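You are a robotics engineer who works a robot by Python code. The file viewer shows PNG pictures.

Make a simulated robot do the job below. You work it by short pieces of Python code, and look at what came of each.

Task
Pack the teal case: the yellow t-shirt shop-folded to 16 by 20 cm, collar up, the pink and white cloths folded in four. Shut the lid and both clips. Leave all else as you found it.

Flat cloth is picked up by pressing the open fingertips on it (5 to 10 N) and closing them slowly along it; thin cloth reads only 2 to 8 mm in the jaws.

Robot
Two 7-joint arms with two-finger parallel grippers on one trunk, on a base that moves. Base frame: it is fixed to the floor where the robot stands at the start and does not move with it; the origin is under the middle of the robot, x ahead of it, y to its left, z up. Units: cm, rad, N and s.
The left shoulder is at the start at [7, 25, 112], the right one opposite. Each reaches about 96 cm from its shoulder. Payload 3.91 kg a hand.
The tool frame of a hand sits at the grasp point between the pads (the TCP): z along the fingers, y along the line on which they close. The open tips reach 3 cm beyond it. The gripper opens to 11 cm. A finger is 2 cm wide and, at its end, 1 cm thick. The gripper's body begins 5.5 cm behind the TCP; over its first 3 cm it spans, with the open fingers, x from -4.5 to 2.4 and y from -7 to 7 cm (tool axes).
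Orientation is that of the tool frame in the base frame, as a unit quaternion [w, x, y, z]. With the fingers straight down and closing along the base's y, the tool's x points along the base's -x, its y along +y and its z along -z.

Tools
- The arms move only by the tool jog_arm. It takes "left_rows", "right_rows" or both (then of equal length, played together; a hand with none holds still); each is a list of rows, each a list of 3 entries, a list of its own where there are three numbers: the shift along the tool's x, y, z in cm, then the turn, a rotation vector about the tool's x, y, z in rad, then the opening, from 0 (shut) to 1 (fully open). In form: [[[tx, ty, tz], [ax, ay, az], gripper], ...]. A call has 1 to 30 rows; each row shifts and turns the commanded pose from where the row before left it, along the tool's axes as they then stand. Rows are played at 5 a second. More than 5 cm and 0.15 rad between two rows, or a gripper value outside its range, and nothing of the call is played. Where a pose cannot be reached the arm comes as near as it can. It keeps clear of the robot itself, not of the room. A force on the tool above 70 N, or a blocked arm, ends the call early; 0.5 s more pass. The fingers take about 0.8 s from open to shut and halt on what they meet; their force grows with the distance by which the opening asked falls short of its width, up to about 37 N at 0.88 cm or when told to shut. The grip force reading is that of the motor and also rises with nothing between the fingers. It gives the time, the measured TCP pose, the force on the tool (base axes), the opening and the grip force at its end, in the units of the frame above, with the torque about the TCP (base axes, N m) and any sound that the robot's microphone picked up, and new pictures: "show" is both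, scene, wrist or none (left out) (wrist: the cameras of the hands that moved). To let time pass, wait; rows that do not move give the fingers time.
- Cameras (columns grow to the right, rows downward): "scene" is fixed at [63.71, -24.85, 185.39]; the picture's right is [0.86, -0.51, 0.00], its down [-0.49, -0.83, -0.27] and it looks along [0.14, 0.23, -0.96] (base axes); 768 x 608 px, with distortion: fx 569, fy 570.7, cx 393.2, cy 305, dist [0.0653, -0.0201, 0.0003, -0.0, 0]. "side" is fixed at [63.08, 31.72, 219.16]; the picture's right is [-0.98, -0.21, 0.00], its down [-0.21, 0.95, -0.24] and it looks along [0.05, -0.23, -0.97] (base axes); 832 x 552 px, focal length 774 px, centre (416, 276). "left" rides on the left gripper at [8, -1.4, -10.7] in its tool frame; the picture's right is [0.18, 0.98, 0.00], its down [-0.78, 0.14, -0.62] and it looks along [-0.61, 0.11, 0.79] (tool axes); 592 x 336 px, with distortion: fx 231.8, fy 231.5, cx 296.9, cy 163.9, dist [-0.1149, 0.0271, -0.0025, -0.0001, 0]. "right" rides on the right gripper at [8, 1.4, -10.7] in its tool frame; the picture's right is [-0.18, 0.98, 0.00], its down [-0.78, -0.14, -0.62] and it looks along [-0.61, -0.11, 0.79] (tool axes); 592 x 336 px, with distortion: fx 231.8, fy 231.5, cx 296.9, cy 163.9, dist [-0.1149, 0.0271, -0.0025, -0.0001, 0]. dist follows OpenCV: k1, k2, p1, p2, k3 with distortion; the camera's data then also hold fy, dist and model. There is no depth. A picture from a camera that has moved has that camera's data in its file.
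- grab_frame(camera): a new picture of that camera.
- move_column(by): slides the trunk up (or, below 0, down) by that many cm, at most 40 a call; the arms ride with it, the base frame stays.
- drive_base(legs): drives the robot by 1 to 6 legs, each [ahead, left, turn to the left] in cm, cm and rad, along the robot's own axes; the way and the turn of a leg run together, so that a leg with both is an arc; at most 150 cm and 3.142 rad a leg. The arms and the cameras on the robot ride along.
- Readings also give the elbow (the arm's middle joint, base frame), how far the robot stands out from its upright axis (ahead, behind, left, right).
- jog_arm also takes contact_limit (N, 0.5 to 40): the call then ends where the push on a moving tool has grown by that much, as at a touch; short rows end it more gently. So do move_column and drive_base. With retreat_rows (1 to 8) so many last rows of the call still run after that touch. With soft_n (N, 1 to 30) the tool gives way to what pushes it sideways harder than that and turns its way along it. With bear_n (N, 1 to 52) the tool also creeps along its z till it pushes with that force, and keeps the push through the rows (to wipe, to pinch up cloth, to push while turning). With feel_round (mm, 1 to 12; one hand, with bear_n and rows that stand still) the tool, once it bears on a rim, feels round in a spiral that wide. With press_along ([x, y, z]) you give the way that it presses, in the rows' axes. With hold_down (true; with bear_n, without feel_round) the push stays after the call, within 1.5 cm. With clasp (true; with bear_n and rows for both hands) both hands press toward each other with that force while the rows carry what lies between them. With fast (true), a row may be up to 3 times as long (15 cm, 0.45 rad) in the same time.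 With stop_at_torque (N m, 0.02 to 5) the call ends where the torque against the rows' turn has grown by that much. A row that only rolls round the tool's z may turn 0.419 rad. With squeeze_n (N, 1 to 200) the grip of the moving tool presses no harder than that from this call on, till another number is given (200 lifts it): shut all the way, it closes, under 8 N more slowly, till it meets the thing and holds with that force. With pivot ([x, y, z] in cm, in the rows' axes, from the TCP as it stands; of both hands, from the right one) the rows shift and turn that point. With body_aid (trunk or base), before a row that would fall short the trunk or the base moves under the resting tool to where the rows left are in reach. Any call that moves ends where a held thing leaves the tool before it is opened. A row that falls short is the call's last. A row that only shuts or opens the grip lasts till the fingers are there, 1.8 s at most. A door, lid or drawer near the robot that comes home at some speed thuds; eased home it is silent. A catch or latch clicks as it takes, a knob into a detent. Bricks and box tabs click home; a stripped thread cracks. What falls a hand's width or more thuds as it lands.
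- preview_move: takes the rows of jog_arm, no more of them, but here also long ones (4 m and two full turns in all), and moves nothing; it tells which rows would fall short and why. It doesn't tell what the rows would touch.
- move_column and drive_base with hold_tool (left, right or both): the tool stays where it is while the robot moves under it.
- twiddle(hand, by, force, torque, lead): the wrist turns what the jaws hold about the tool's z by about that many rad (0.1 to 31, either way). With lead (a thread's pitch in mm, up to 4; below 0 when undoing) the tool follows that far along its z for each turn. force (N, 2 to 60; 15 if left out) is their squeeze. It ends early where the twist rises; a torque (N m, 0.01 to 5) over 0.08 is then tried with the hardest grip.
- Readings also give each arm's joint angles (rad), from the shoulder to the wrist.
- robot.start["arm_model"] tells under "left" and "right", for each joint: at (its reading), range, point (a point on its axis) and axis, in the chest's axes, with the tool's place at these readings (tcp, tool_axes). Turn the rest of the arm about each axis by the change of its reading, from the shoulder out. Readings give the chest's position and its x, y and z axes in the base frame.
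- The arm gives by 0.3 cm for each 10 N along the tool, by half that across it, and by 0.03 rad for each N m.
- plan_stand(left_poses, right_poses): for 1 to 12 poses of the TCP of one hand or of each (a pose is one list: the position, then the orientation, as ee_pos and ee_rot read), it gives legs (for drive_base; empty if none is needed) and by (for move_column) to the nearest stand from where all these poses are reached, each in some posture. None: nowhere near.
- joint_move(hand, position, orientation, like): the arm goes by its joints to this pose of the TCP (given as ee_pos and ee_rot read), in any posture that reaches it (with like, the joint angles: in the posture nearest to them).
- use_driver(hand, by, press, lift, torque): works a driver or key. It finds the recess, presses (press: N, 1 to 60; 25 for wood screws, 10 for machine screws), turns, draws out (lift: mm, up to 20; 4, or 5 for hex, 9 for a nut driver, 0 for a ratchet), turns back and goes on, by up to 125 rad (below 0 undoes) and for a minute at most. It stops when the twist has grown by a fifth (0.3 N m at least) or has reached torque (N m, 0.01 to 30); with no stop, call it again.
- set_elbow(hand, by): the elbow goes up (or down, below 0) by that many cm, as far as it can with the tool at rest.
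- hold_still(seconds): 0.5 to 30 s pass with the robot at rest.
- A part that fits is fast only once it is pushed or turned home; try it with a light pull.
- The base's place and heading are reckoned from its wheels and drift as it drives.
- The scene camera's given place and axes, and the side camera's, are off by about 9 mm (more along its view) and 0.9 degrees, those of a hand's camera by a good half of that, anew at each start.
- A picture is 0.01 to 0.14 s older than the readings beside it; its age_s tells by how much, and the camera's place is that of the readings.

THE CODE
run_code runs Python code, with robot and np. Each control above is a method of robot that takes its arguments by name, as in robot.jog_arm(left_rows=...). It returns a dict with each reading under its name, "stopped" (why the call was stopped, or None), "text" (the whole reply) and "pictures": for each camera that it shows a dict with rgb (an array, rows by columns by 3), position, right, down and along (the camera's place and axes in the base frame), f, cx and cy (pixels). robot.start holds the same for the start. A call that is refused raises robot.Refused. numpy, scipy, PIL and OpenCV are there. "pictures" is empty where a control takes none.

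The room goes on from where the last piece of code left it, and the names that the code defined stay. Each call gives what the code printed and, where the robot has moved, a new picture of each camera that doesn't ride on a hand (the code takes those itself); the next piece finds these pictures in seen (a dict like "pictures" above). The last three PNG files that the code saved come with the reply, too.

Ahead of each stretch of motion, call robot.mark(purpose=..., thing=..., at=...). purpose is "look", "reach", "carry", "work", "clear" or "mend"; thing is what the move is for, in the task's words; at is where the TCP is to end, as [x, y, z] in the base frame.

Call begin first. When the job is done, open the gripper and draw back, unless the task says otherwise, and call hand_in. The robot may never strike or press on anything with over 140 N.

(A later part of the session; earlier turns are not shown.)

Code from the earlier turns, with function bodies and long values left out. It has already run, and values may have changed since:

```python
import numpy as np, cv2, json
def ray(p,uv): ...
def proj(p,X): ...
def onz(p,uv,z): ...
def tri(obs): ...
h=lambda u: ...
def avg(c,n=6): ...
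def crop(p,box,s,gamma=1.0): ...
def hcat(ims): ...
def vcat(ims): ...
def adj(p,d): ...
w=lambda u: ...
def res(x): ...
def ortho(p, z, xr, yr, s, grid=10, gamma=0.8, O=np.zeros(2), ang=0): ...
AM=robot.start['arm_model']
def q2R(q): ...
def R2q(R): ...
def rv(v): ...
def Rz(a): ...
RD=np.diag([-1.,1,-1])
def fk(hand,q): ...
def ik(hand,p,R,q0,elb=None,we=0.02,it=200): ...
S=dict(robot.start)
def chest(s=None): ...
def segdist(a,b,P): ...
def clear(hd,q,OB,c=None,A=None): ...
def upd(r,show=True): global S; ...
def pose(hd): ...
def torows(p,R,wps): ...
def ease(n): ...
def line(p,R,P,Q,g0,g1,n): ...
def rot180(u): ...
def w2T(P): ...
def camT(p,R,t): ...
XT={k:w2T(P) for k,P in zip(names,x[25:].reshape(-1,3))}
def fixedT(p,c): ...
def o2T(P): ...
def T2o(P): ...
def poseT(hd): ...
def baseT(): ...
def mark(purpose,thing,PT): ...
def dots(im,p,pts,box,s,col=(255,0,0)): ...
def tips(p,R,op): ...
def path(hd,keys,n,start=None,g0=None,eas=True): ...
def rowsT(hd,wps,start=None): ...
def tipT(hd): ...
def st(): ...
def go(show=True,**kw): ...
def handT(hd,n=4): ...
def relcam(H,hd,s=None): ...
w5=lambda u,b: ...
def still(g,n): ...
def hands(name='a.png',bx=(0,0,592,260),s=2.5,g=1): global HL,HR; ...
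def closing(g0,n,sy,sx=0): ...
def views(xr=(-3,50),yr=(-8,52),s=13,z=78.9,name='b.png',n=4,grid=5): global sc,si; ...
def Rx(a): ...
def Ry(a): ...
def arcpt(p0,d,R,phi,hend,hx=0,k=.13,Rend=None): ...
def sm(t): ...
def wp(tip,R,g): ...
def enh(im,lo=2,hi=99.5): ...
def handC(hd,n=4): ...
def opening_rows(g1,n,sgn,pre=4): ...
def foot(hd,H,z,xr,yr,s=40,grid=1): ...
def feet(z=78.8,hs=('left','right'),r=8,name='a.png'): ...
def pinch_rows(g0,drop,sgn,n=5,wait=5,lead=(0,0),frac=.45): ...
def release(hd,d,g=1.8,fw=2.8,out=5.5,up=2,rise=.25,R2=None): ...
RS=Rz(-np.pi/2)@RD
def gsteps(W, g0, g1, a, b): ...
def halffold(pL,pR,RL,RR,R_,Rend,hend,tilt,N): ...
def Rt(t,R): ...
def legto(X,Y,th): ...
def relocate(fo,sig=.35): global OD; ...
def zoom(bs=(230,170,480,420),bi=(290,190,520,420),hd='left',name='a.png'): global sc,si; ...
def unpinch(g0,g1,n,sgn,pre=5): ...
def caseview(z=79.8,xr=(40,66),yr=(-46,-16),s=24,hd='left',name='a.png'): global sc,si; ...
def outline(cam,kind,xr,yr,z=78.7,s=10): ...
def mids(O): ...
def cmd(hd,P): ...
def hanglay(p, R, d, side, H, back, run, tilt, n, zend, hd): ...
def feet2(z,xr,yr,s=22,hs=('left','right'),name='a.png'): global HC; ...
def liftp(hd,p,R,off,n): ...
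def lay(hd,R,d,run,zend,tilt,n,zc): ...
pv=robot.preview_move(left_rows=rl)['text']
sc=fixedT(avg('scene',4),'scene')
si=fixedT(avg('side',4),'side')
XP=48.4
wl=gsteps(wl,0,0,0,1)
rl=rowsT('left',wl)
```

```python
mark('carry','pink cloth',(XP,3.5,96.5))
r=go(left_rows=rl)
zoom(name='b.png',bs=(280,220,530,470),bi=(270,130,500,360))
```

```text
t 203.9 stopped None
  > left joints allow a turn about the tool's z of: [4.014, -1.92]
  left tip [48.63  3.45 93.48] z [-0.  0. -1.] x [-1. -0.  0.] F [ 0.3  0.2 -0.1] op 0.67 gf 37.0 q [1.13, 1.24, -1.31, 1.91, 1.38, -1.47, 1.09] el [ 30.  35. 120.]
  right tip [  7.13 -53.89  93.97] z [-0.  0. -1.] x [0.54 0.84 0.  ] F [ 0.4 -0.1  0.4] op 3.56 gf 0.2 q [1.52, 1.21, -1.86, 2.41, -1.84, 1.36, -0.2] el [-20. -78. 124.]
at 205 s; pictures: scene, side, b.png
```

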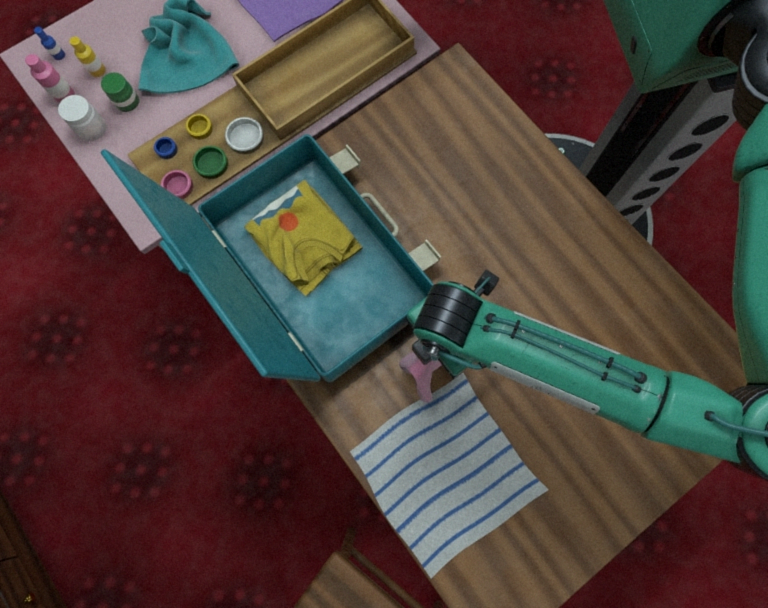

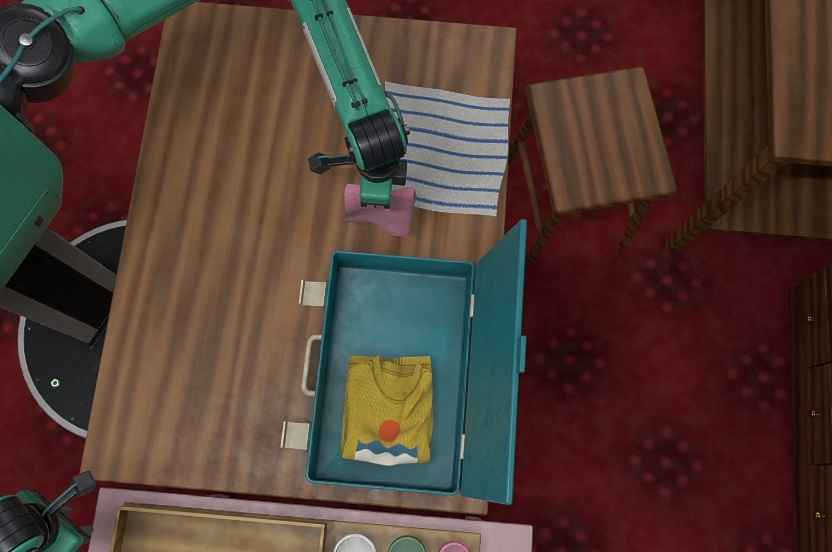

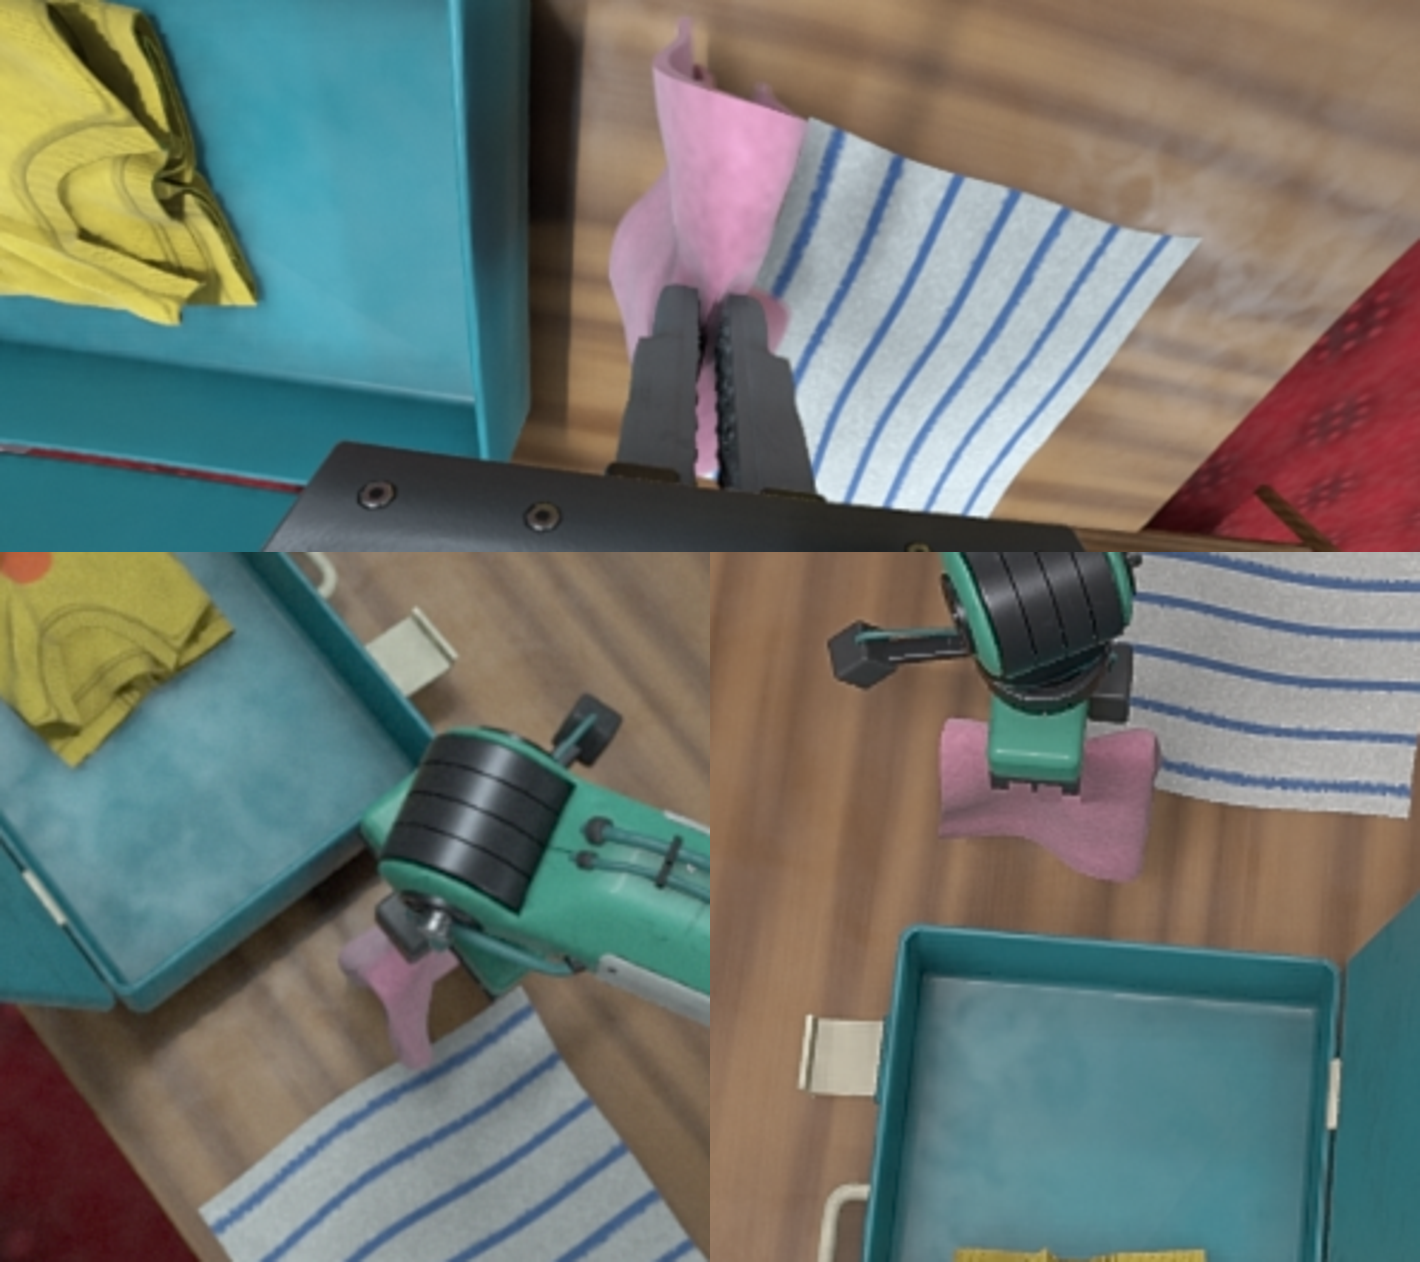

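```python
T=lambda d:Rx(np.radians(d))@RD
print(T(20)[:,2])
wl=gsteps(path('left',[(.35,cmd('left',(XP,-5.5,92.3)),T(4),0),(.68,cmd('left',(XP,-11,88.3)),T(10),0),(1,cmd('left',(XP,-14.6,83.6)),T(16),0)],18),0,0,0,1)
rl=rowsT('left',wl)
pv=robot.preview_move(left_rows=rl)['text'];print(pv)
if pv.startswith('every row'):
    mark('carry','pink cloth',(XP,-19.5,83))
    r=go(left_rows=rl)
    zoom(name='b.png',bs=(250,180,500,430),bi=(280,190,510,420))
```

```text
[ 0.          0.34202014 -0.93969262]
every row is in reach
t 208.7 stopped None
  > left joints allow a turn about the tool's z of: [4.363, -1.92]
  left tip [ 48.74 -14.8   83.69] z [-0.    0.27 -0.96] x [-1. -0.  0.] F [0.3 0.  0.3] op 0.64 gf 37.2 q [1.13, 0.63, -1.47, 1.54, 1.16, -1.68, 1.35] el [ 39.  14. 112.]
  right tip [  7.09 -53.96  93.95] z [-0.  0. -1.] x [0.54 0.84 0.  ] F [ 0.5 -0.1  0. ] op 3.56 gf 0.1 q [1.52, 1.21, -1.86, 2.41, -1.84, 1.36, -0.2] el [-20. -78. 124.]
at 209 s; pictures: scene, side, b.png
```

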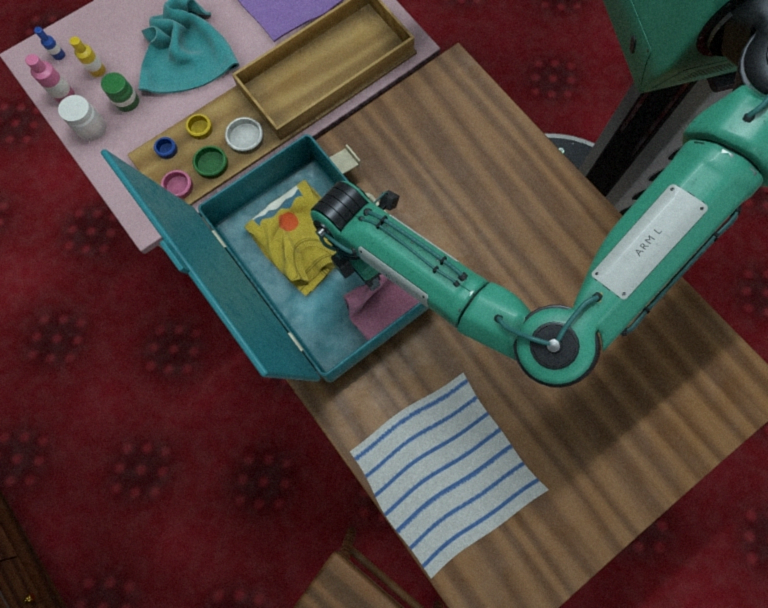

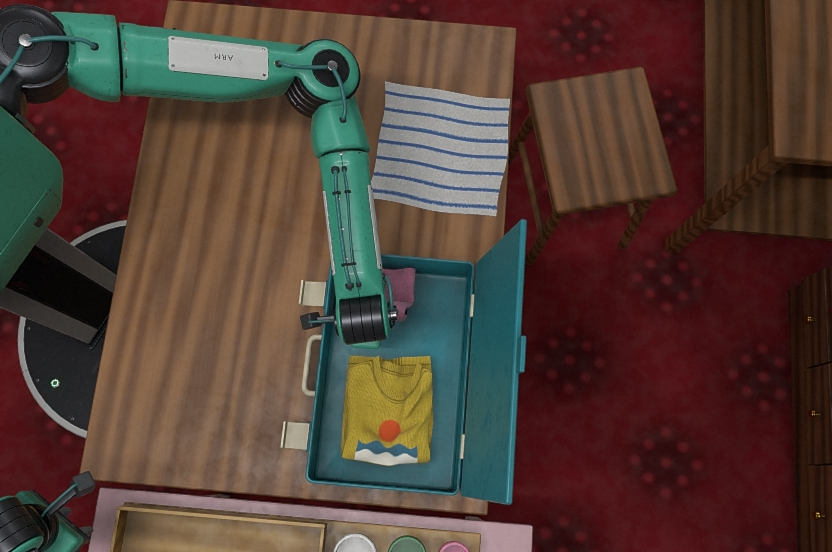

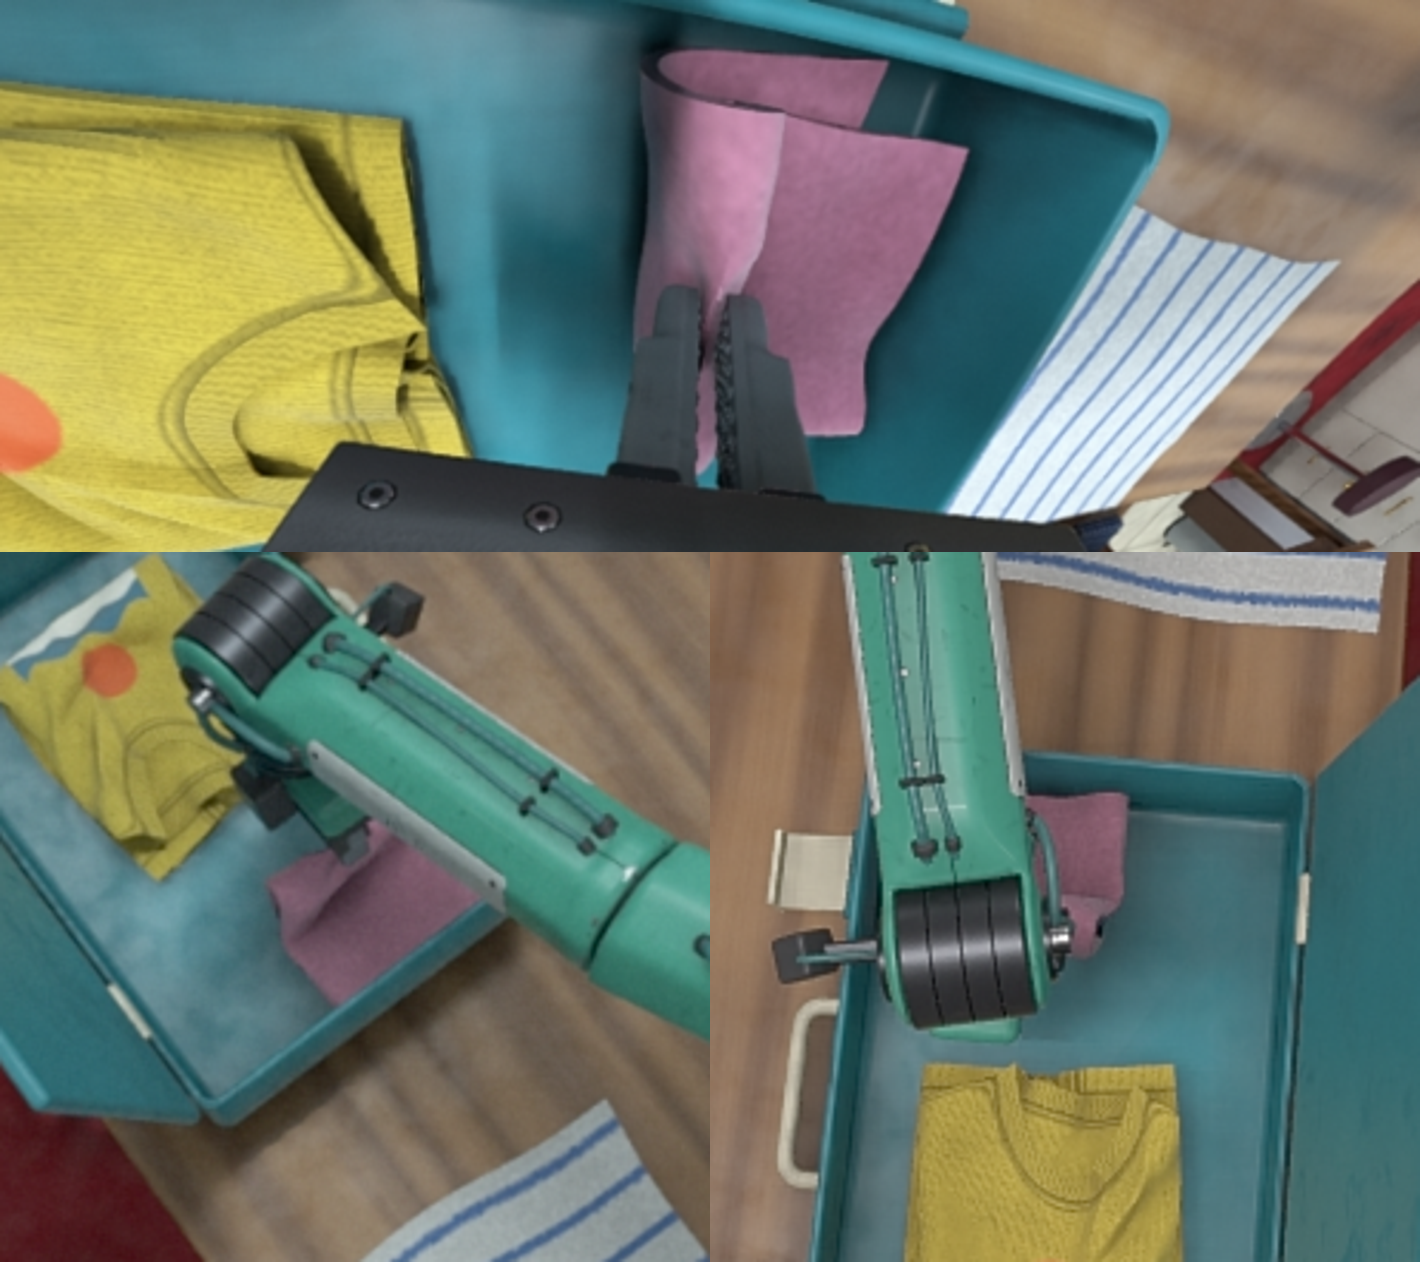

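```python
wl=gsteps(path('left',[(.5,cmd('left',(XP,-17.0,81.6)),T(19),0),(1,cmd('left',(XP,-18.9,80.2)),T(22),0)],9),0,0,0,1)
rl=rowsT('left',wl)
pv=robot.preview_move(left_rows=rl)['text'];print(pv)
if pv.startswith('every row'):
    r=go(left_rows=rl)
    zoom(name='b.png',bs=(250,180,500,430),bi=(280,190,510,420))
    caseview(79.6,(40,62),(-26,-4),28)
```

```text
every row is in reach
t 211.0 stopped None
  > left joints allow a turn about the tool's z of: [4.363, -1.92]
  left tip [ 48.66 -19.01  80.3 ] z [ 0.    0.37 -0.93] x [-1.  0. -0.] F [0.8 1.1 3.2] op 0.64 gf 36.8 q [1.12, 0.45, -1.51, 1.34, 1.12, -1.72, 1.35] el [ 39.   8. 110.]
  right tip [  7.07 -53.96  93.95] z [-0.  0. -1.] x [0.54 0.84 0.  ] F [0.4 0.1 0.3] op 3.56 gf 0.1 q [1.52, 1.21, -1.86, 2.41, -1.84, 1.36, -0.2] el [-20. -78. 124.]
at 211 s; pictures: scene, side, b.png, a.png
```

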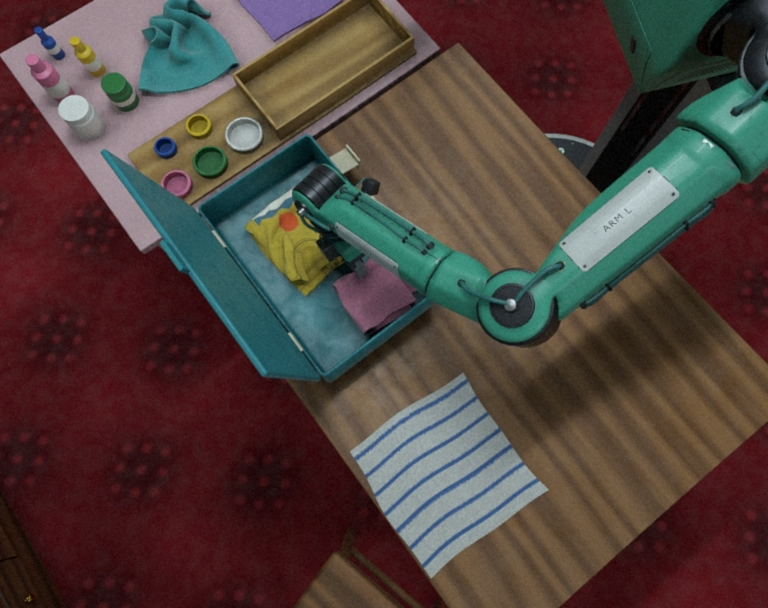

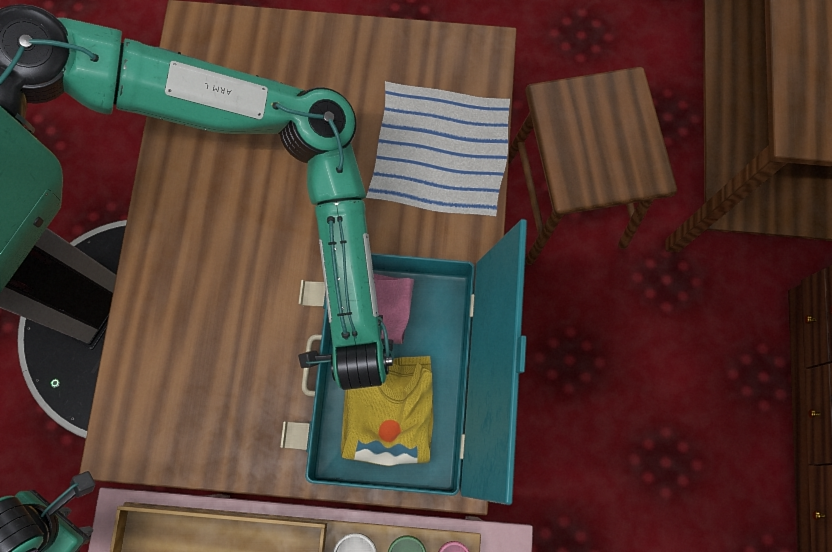

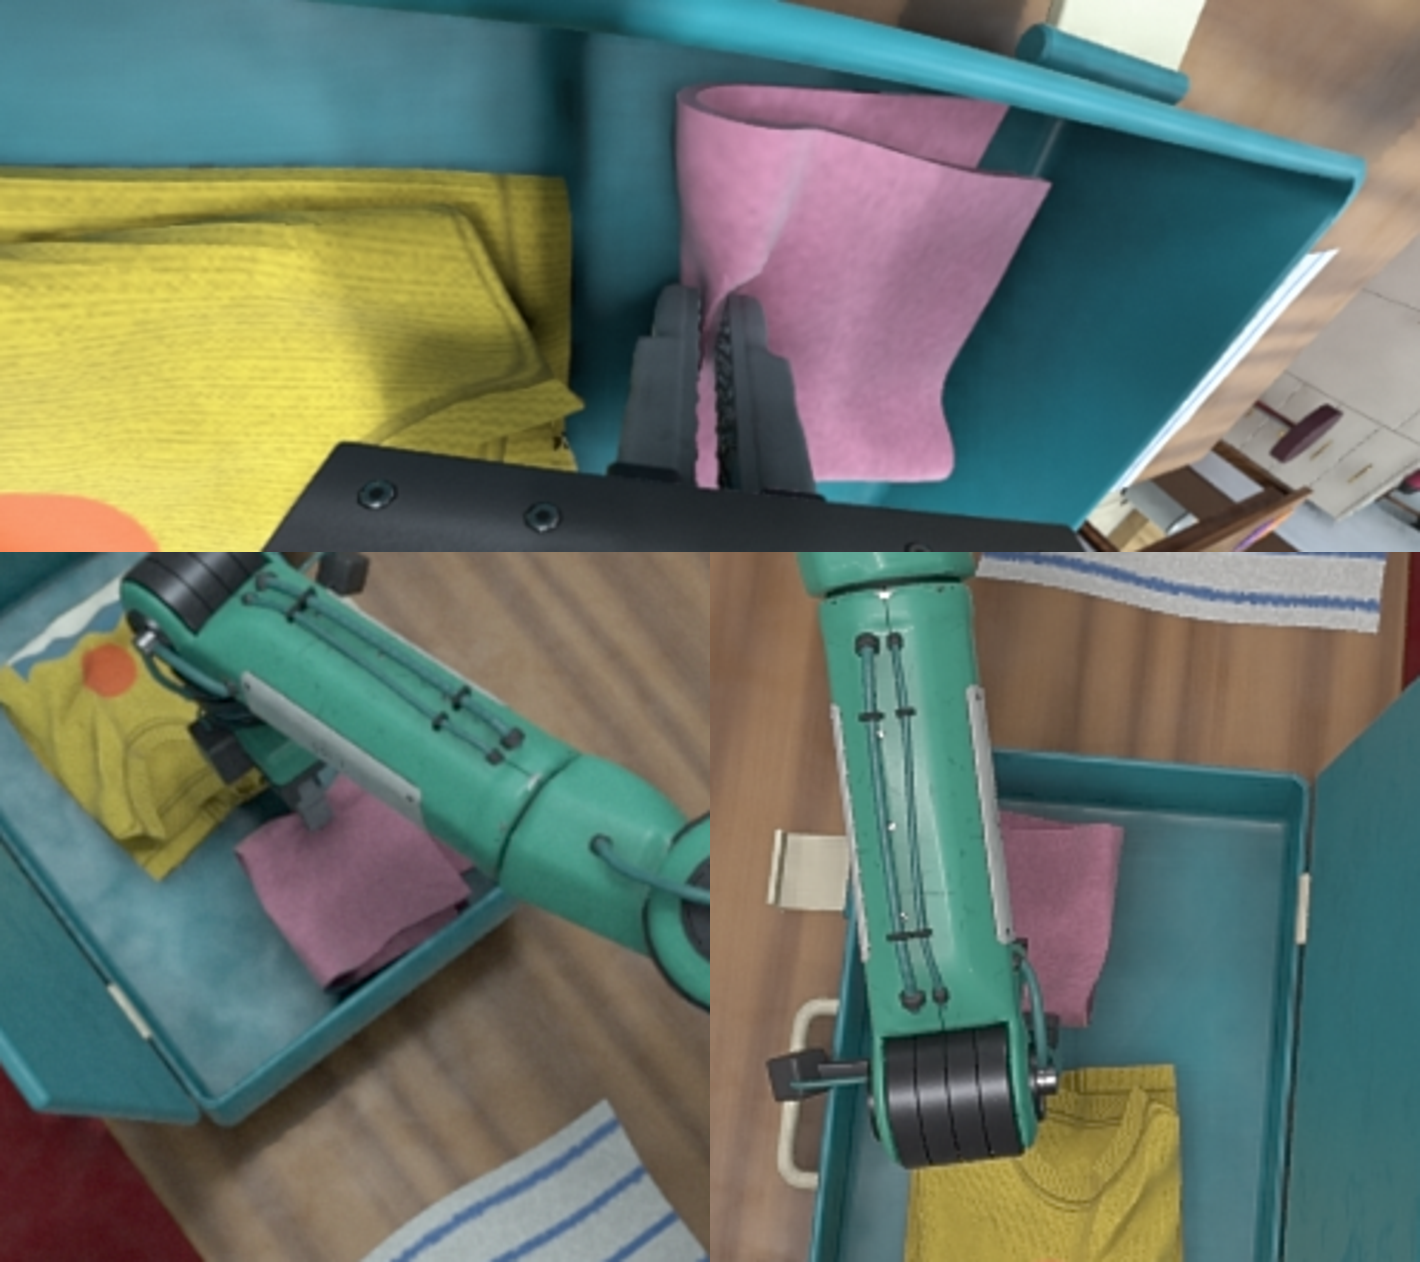

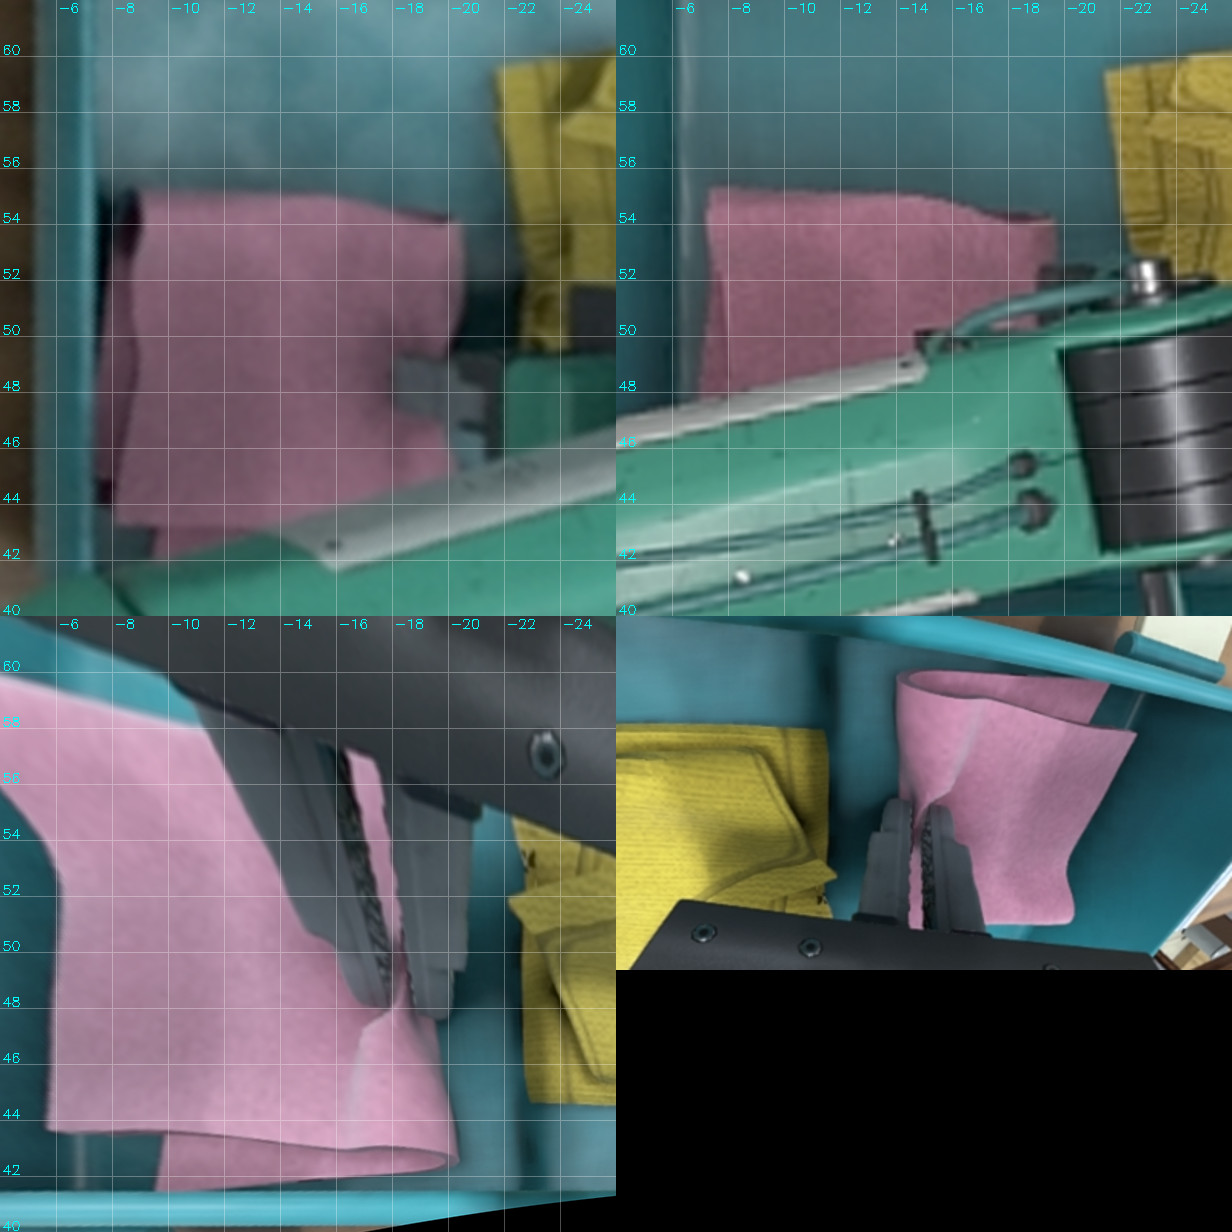

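```python
p=tipT('left')
W=path('left',[(.2,p+[0,-.7,.15],T(22),0),(.45,p+[0,-1.3,.6],T(22),2.2),(.7,p+[0,-3.2,2.8],T(20),2.2),(1,p+[0,-3.5,9],T(12),2.2)],14,eas=False)
W=gsteps(W,0,2.2,3,4)
rl=rowsT('left',W)
pv=robot.preview_move(left_rows=rl)['text'];print(pv)
if pv.startswith('every row'):
    mark('clear','pink cloth',p+[0,-4,12])
    r=go(left_rows=rl)
    zoom(name='b.png',bs=(250,180,500,430),bi=(280,190,510,420))
    caseview(79.6,(40,62),(-26,-4),28)
```

```text
every row is in reach
t 214.4 stopped None
  > left joints allow a turn about the tool's z of: [4.363, -1.745]
  left tip [ 48.68 -22.52  89.19] z [ 0.    0.21 -0.98] x [-1. -0. -0.] F [ 0.4  0.2 -0.2] op 2.16 gf 0.1 q [1.21, 0.5, -1.42, 1.49, 1.22, -1.73, 1.39] el [ 40.   9. 113.]
  right tip [  7.1  -53.98  93.95] z [-0.  0. -1.] x [0.54 0.84 0.  ] F [0.6 0.2 0.4] op 3.56 gf 0.1 q [1.52, 1.21, -1.86, 2.41, -1.84, 1.36, -0.2] el [-20. -78. 124.]
at 214 s; pictures: scene, side, b.png, a.png
```

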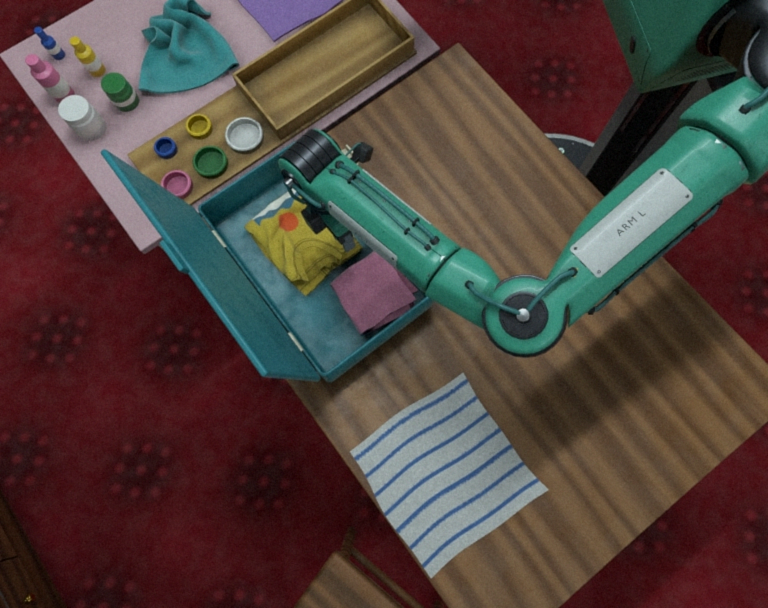

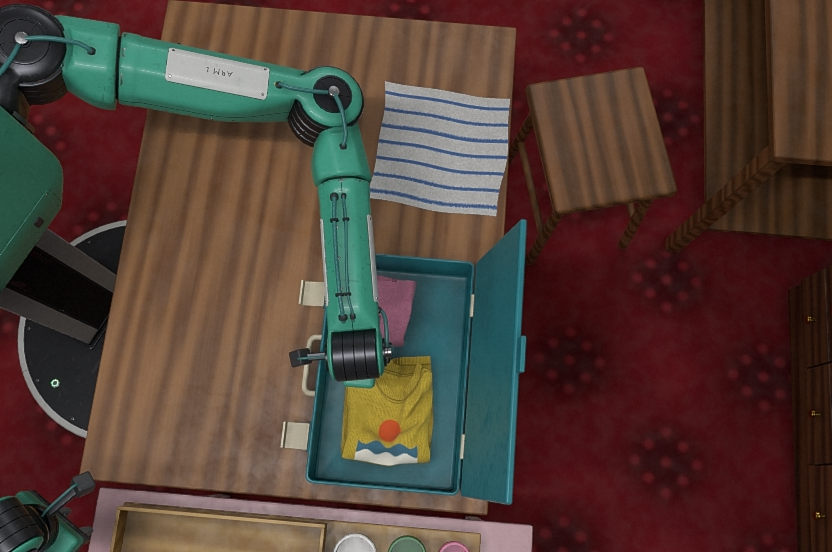

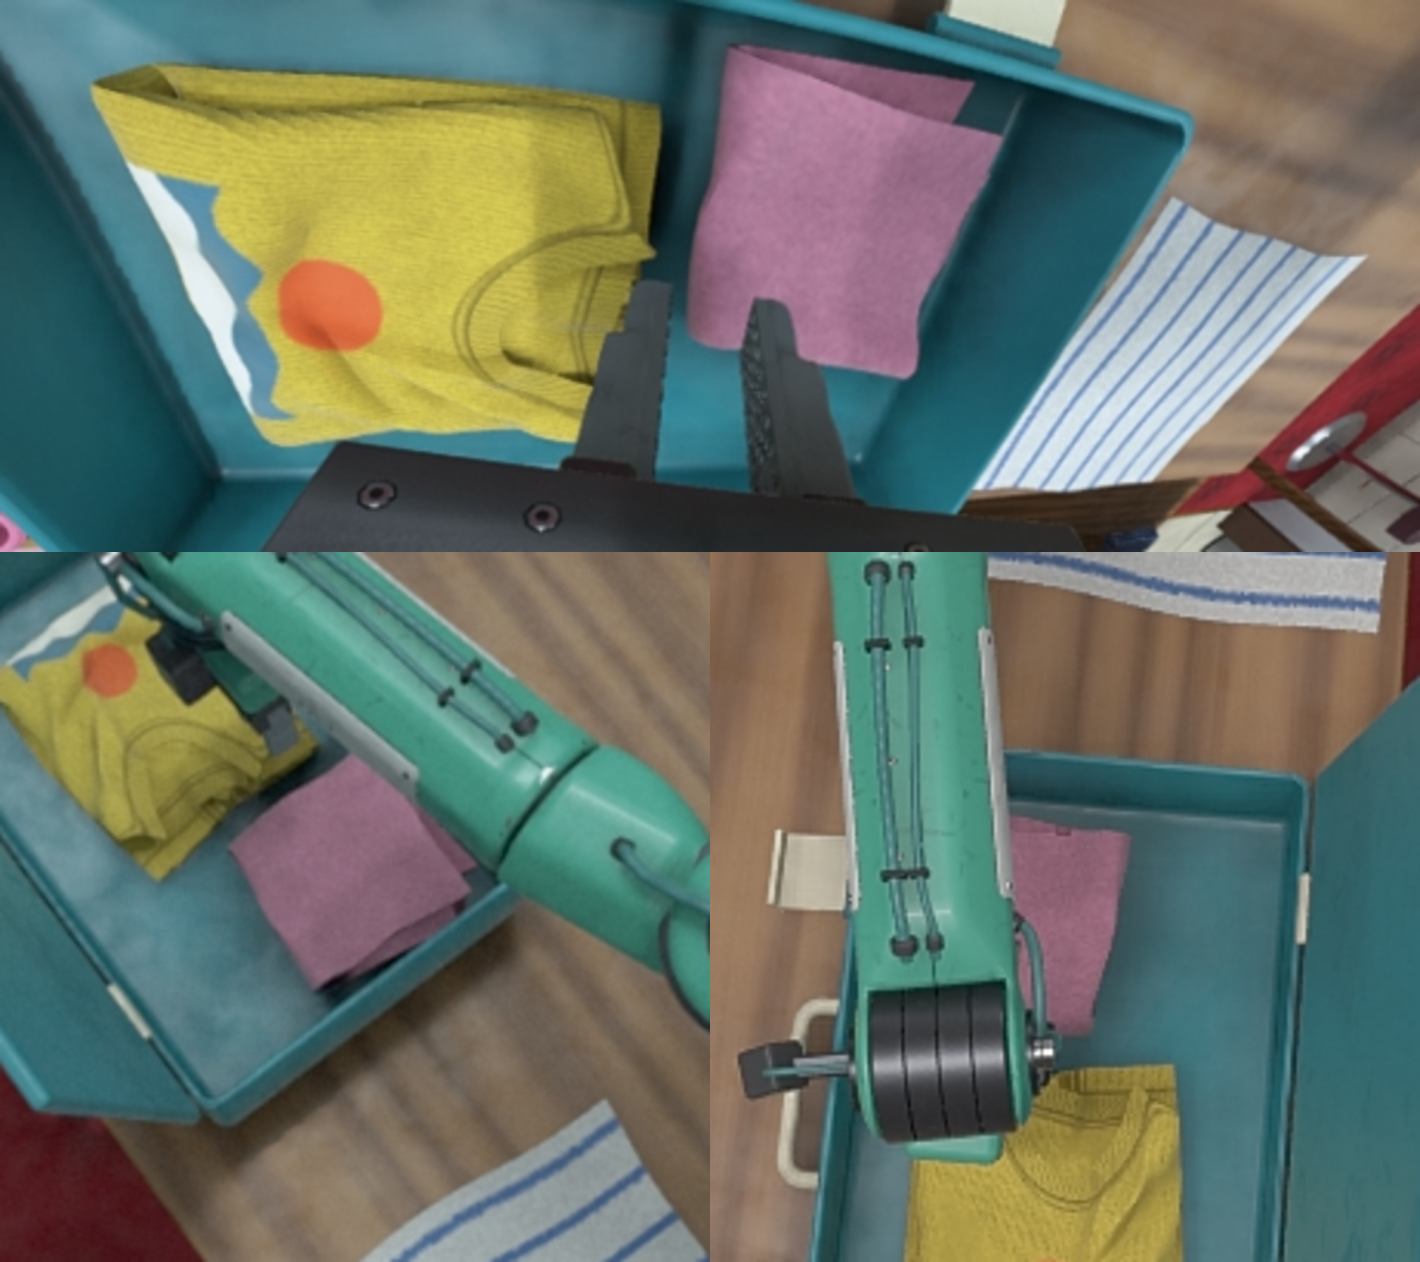

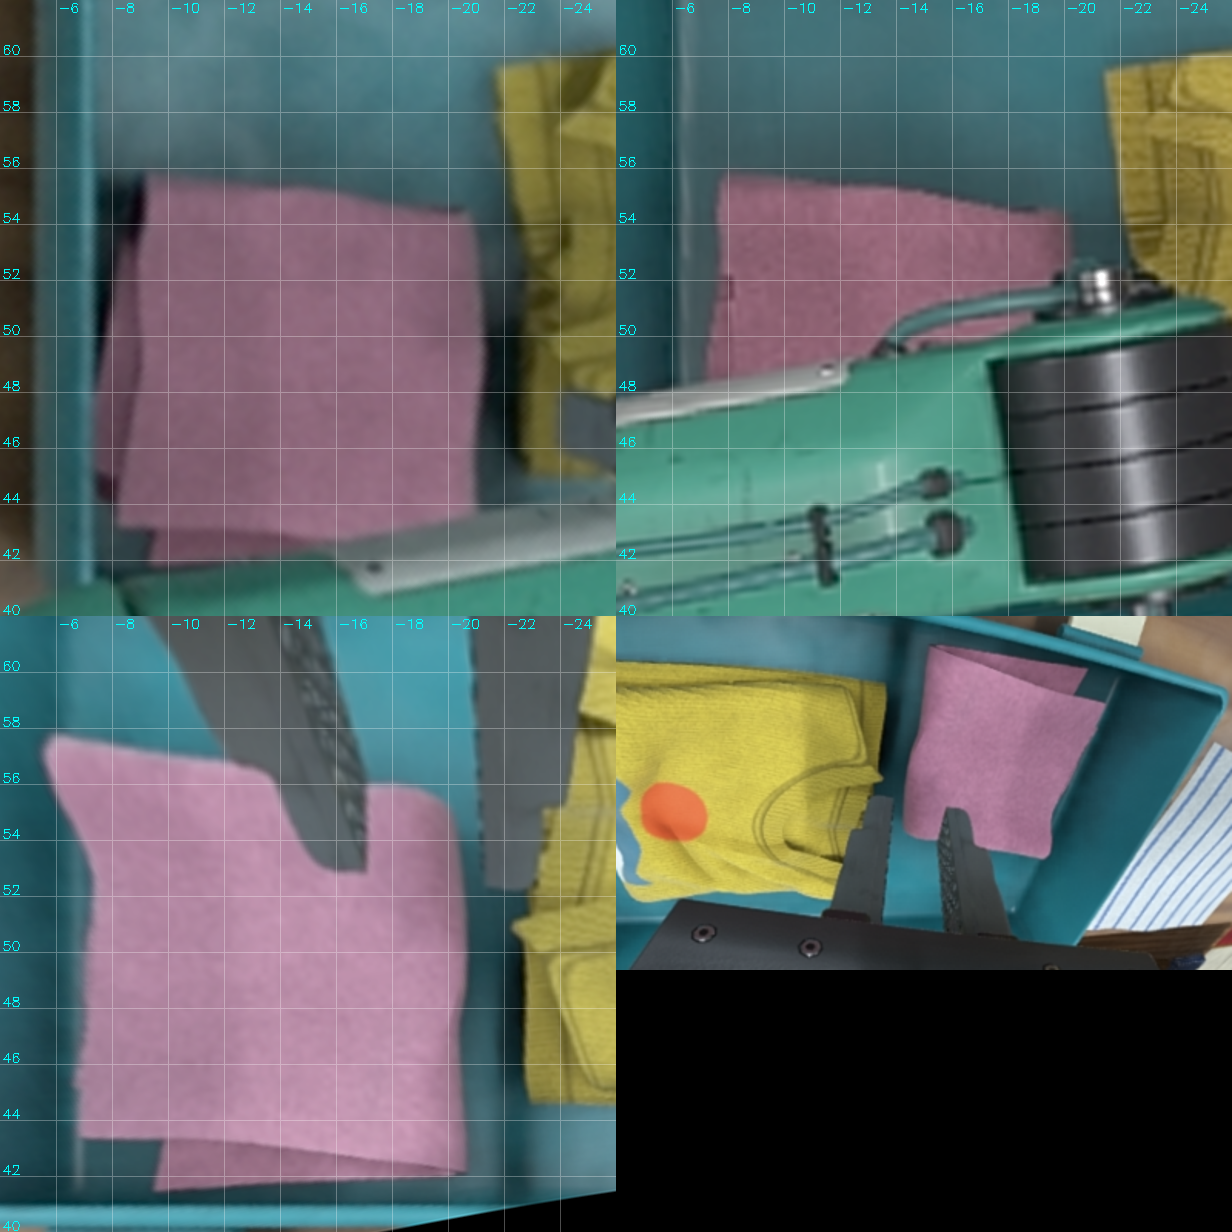

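```python
print({k:v for k,v in S.items() if 'chest' in k or 'trunk' in k or 'stands' in k or 'robot x' in k})
for hd in('left','right'):
    print(hd,np.round(AM[hd]['range'],2).tolist());print(np.round(AM[hd]['point'],1).tolist())
print([l for l in r['text'].split('\n') if 'chest' in l or 'trunk' in l or 'stands' in l])
print(baseT())
```

```text
{'trunk travel left (down, up)': [-69.4, 24.6], 'robot x, y, heading': [150.28, 15.41, 2.974], 'stands out': [69.0, 29.0, 50.0, 69.0], 'chest position': [149.83, 15.31, 125.74], 'chest axes': [[-0.9859, 0.1671, -0.0037], [-0.1671, -0.9859, 0.0008], [-0.0035, 0.0014, 1.0]]}
left [[-1.15, 2.97], [-0.4, 2.57], [-2.57, 2.57], [0.03, 2.51], [-2.86, 2.86], [-2.01, 2.01], [-3.0, 3.0]]
[[6.7, 17.6, 0.0], [6.7, 25.2, 0.0], [17.2, 27.9, -4.9], [42.7, 32.4, -15.9], [43.7, 21.3, -11.4], [41.9, -1.3, -0.6], [42.0, -1.4, -6.1]]
right [[-1.15, 2.97], [-0.4, 2.57], [-2.57, 2.57], [0.03, 2.51], [-2.86, 2.86], [-2.01, 2.01], [-3.0, 3.0]]
[[6.7, -17.3, 0.1], [6.7, -24.8, 0.1], [7.9, -36.8, 0.3], [12.8, -64.4, 1.2], [22.5, -57.6, 3.2], [40.3, -40.2, 6.9], [40.3, -40.2, 1.4]]
['trunk travel left (down, up): [-69.4, 24.6]', 'stands out: [69.0, 29.0, 50.0, 69.0]', 'chest position: [149.83, 15.31, 125.74]', 'chest axes: [[-0.9859, 0.1671, -0.0037], [-0.1671, -0.9859, 0.0008], [-0.0035, 0.0014, 1.0]]']
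(array([-14.93056399, -13.10906445]), np.float64(-0.424716757857055))
at 214 s; pictures: none, as the robot has not moved
```

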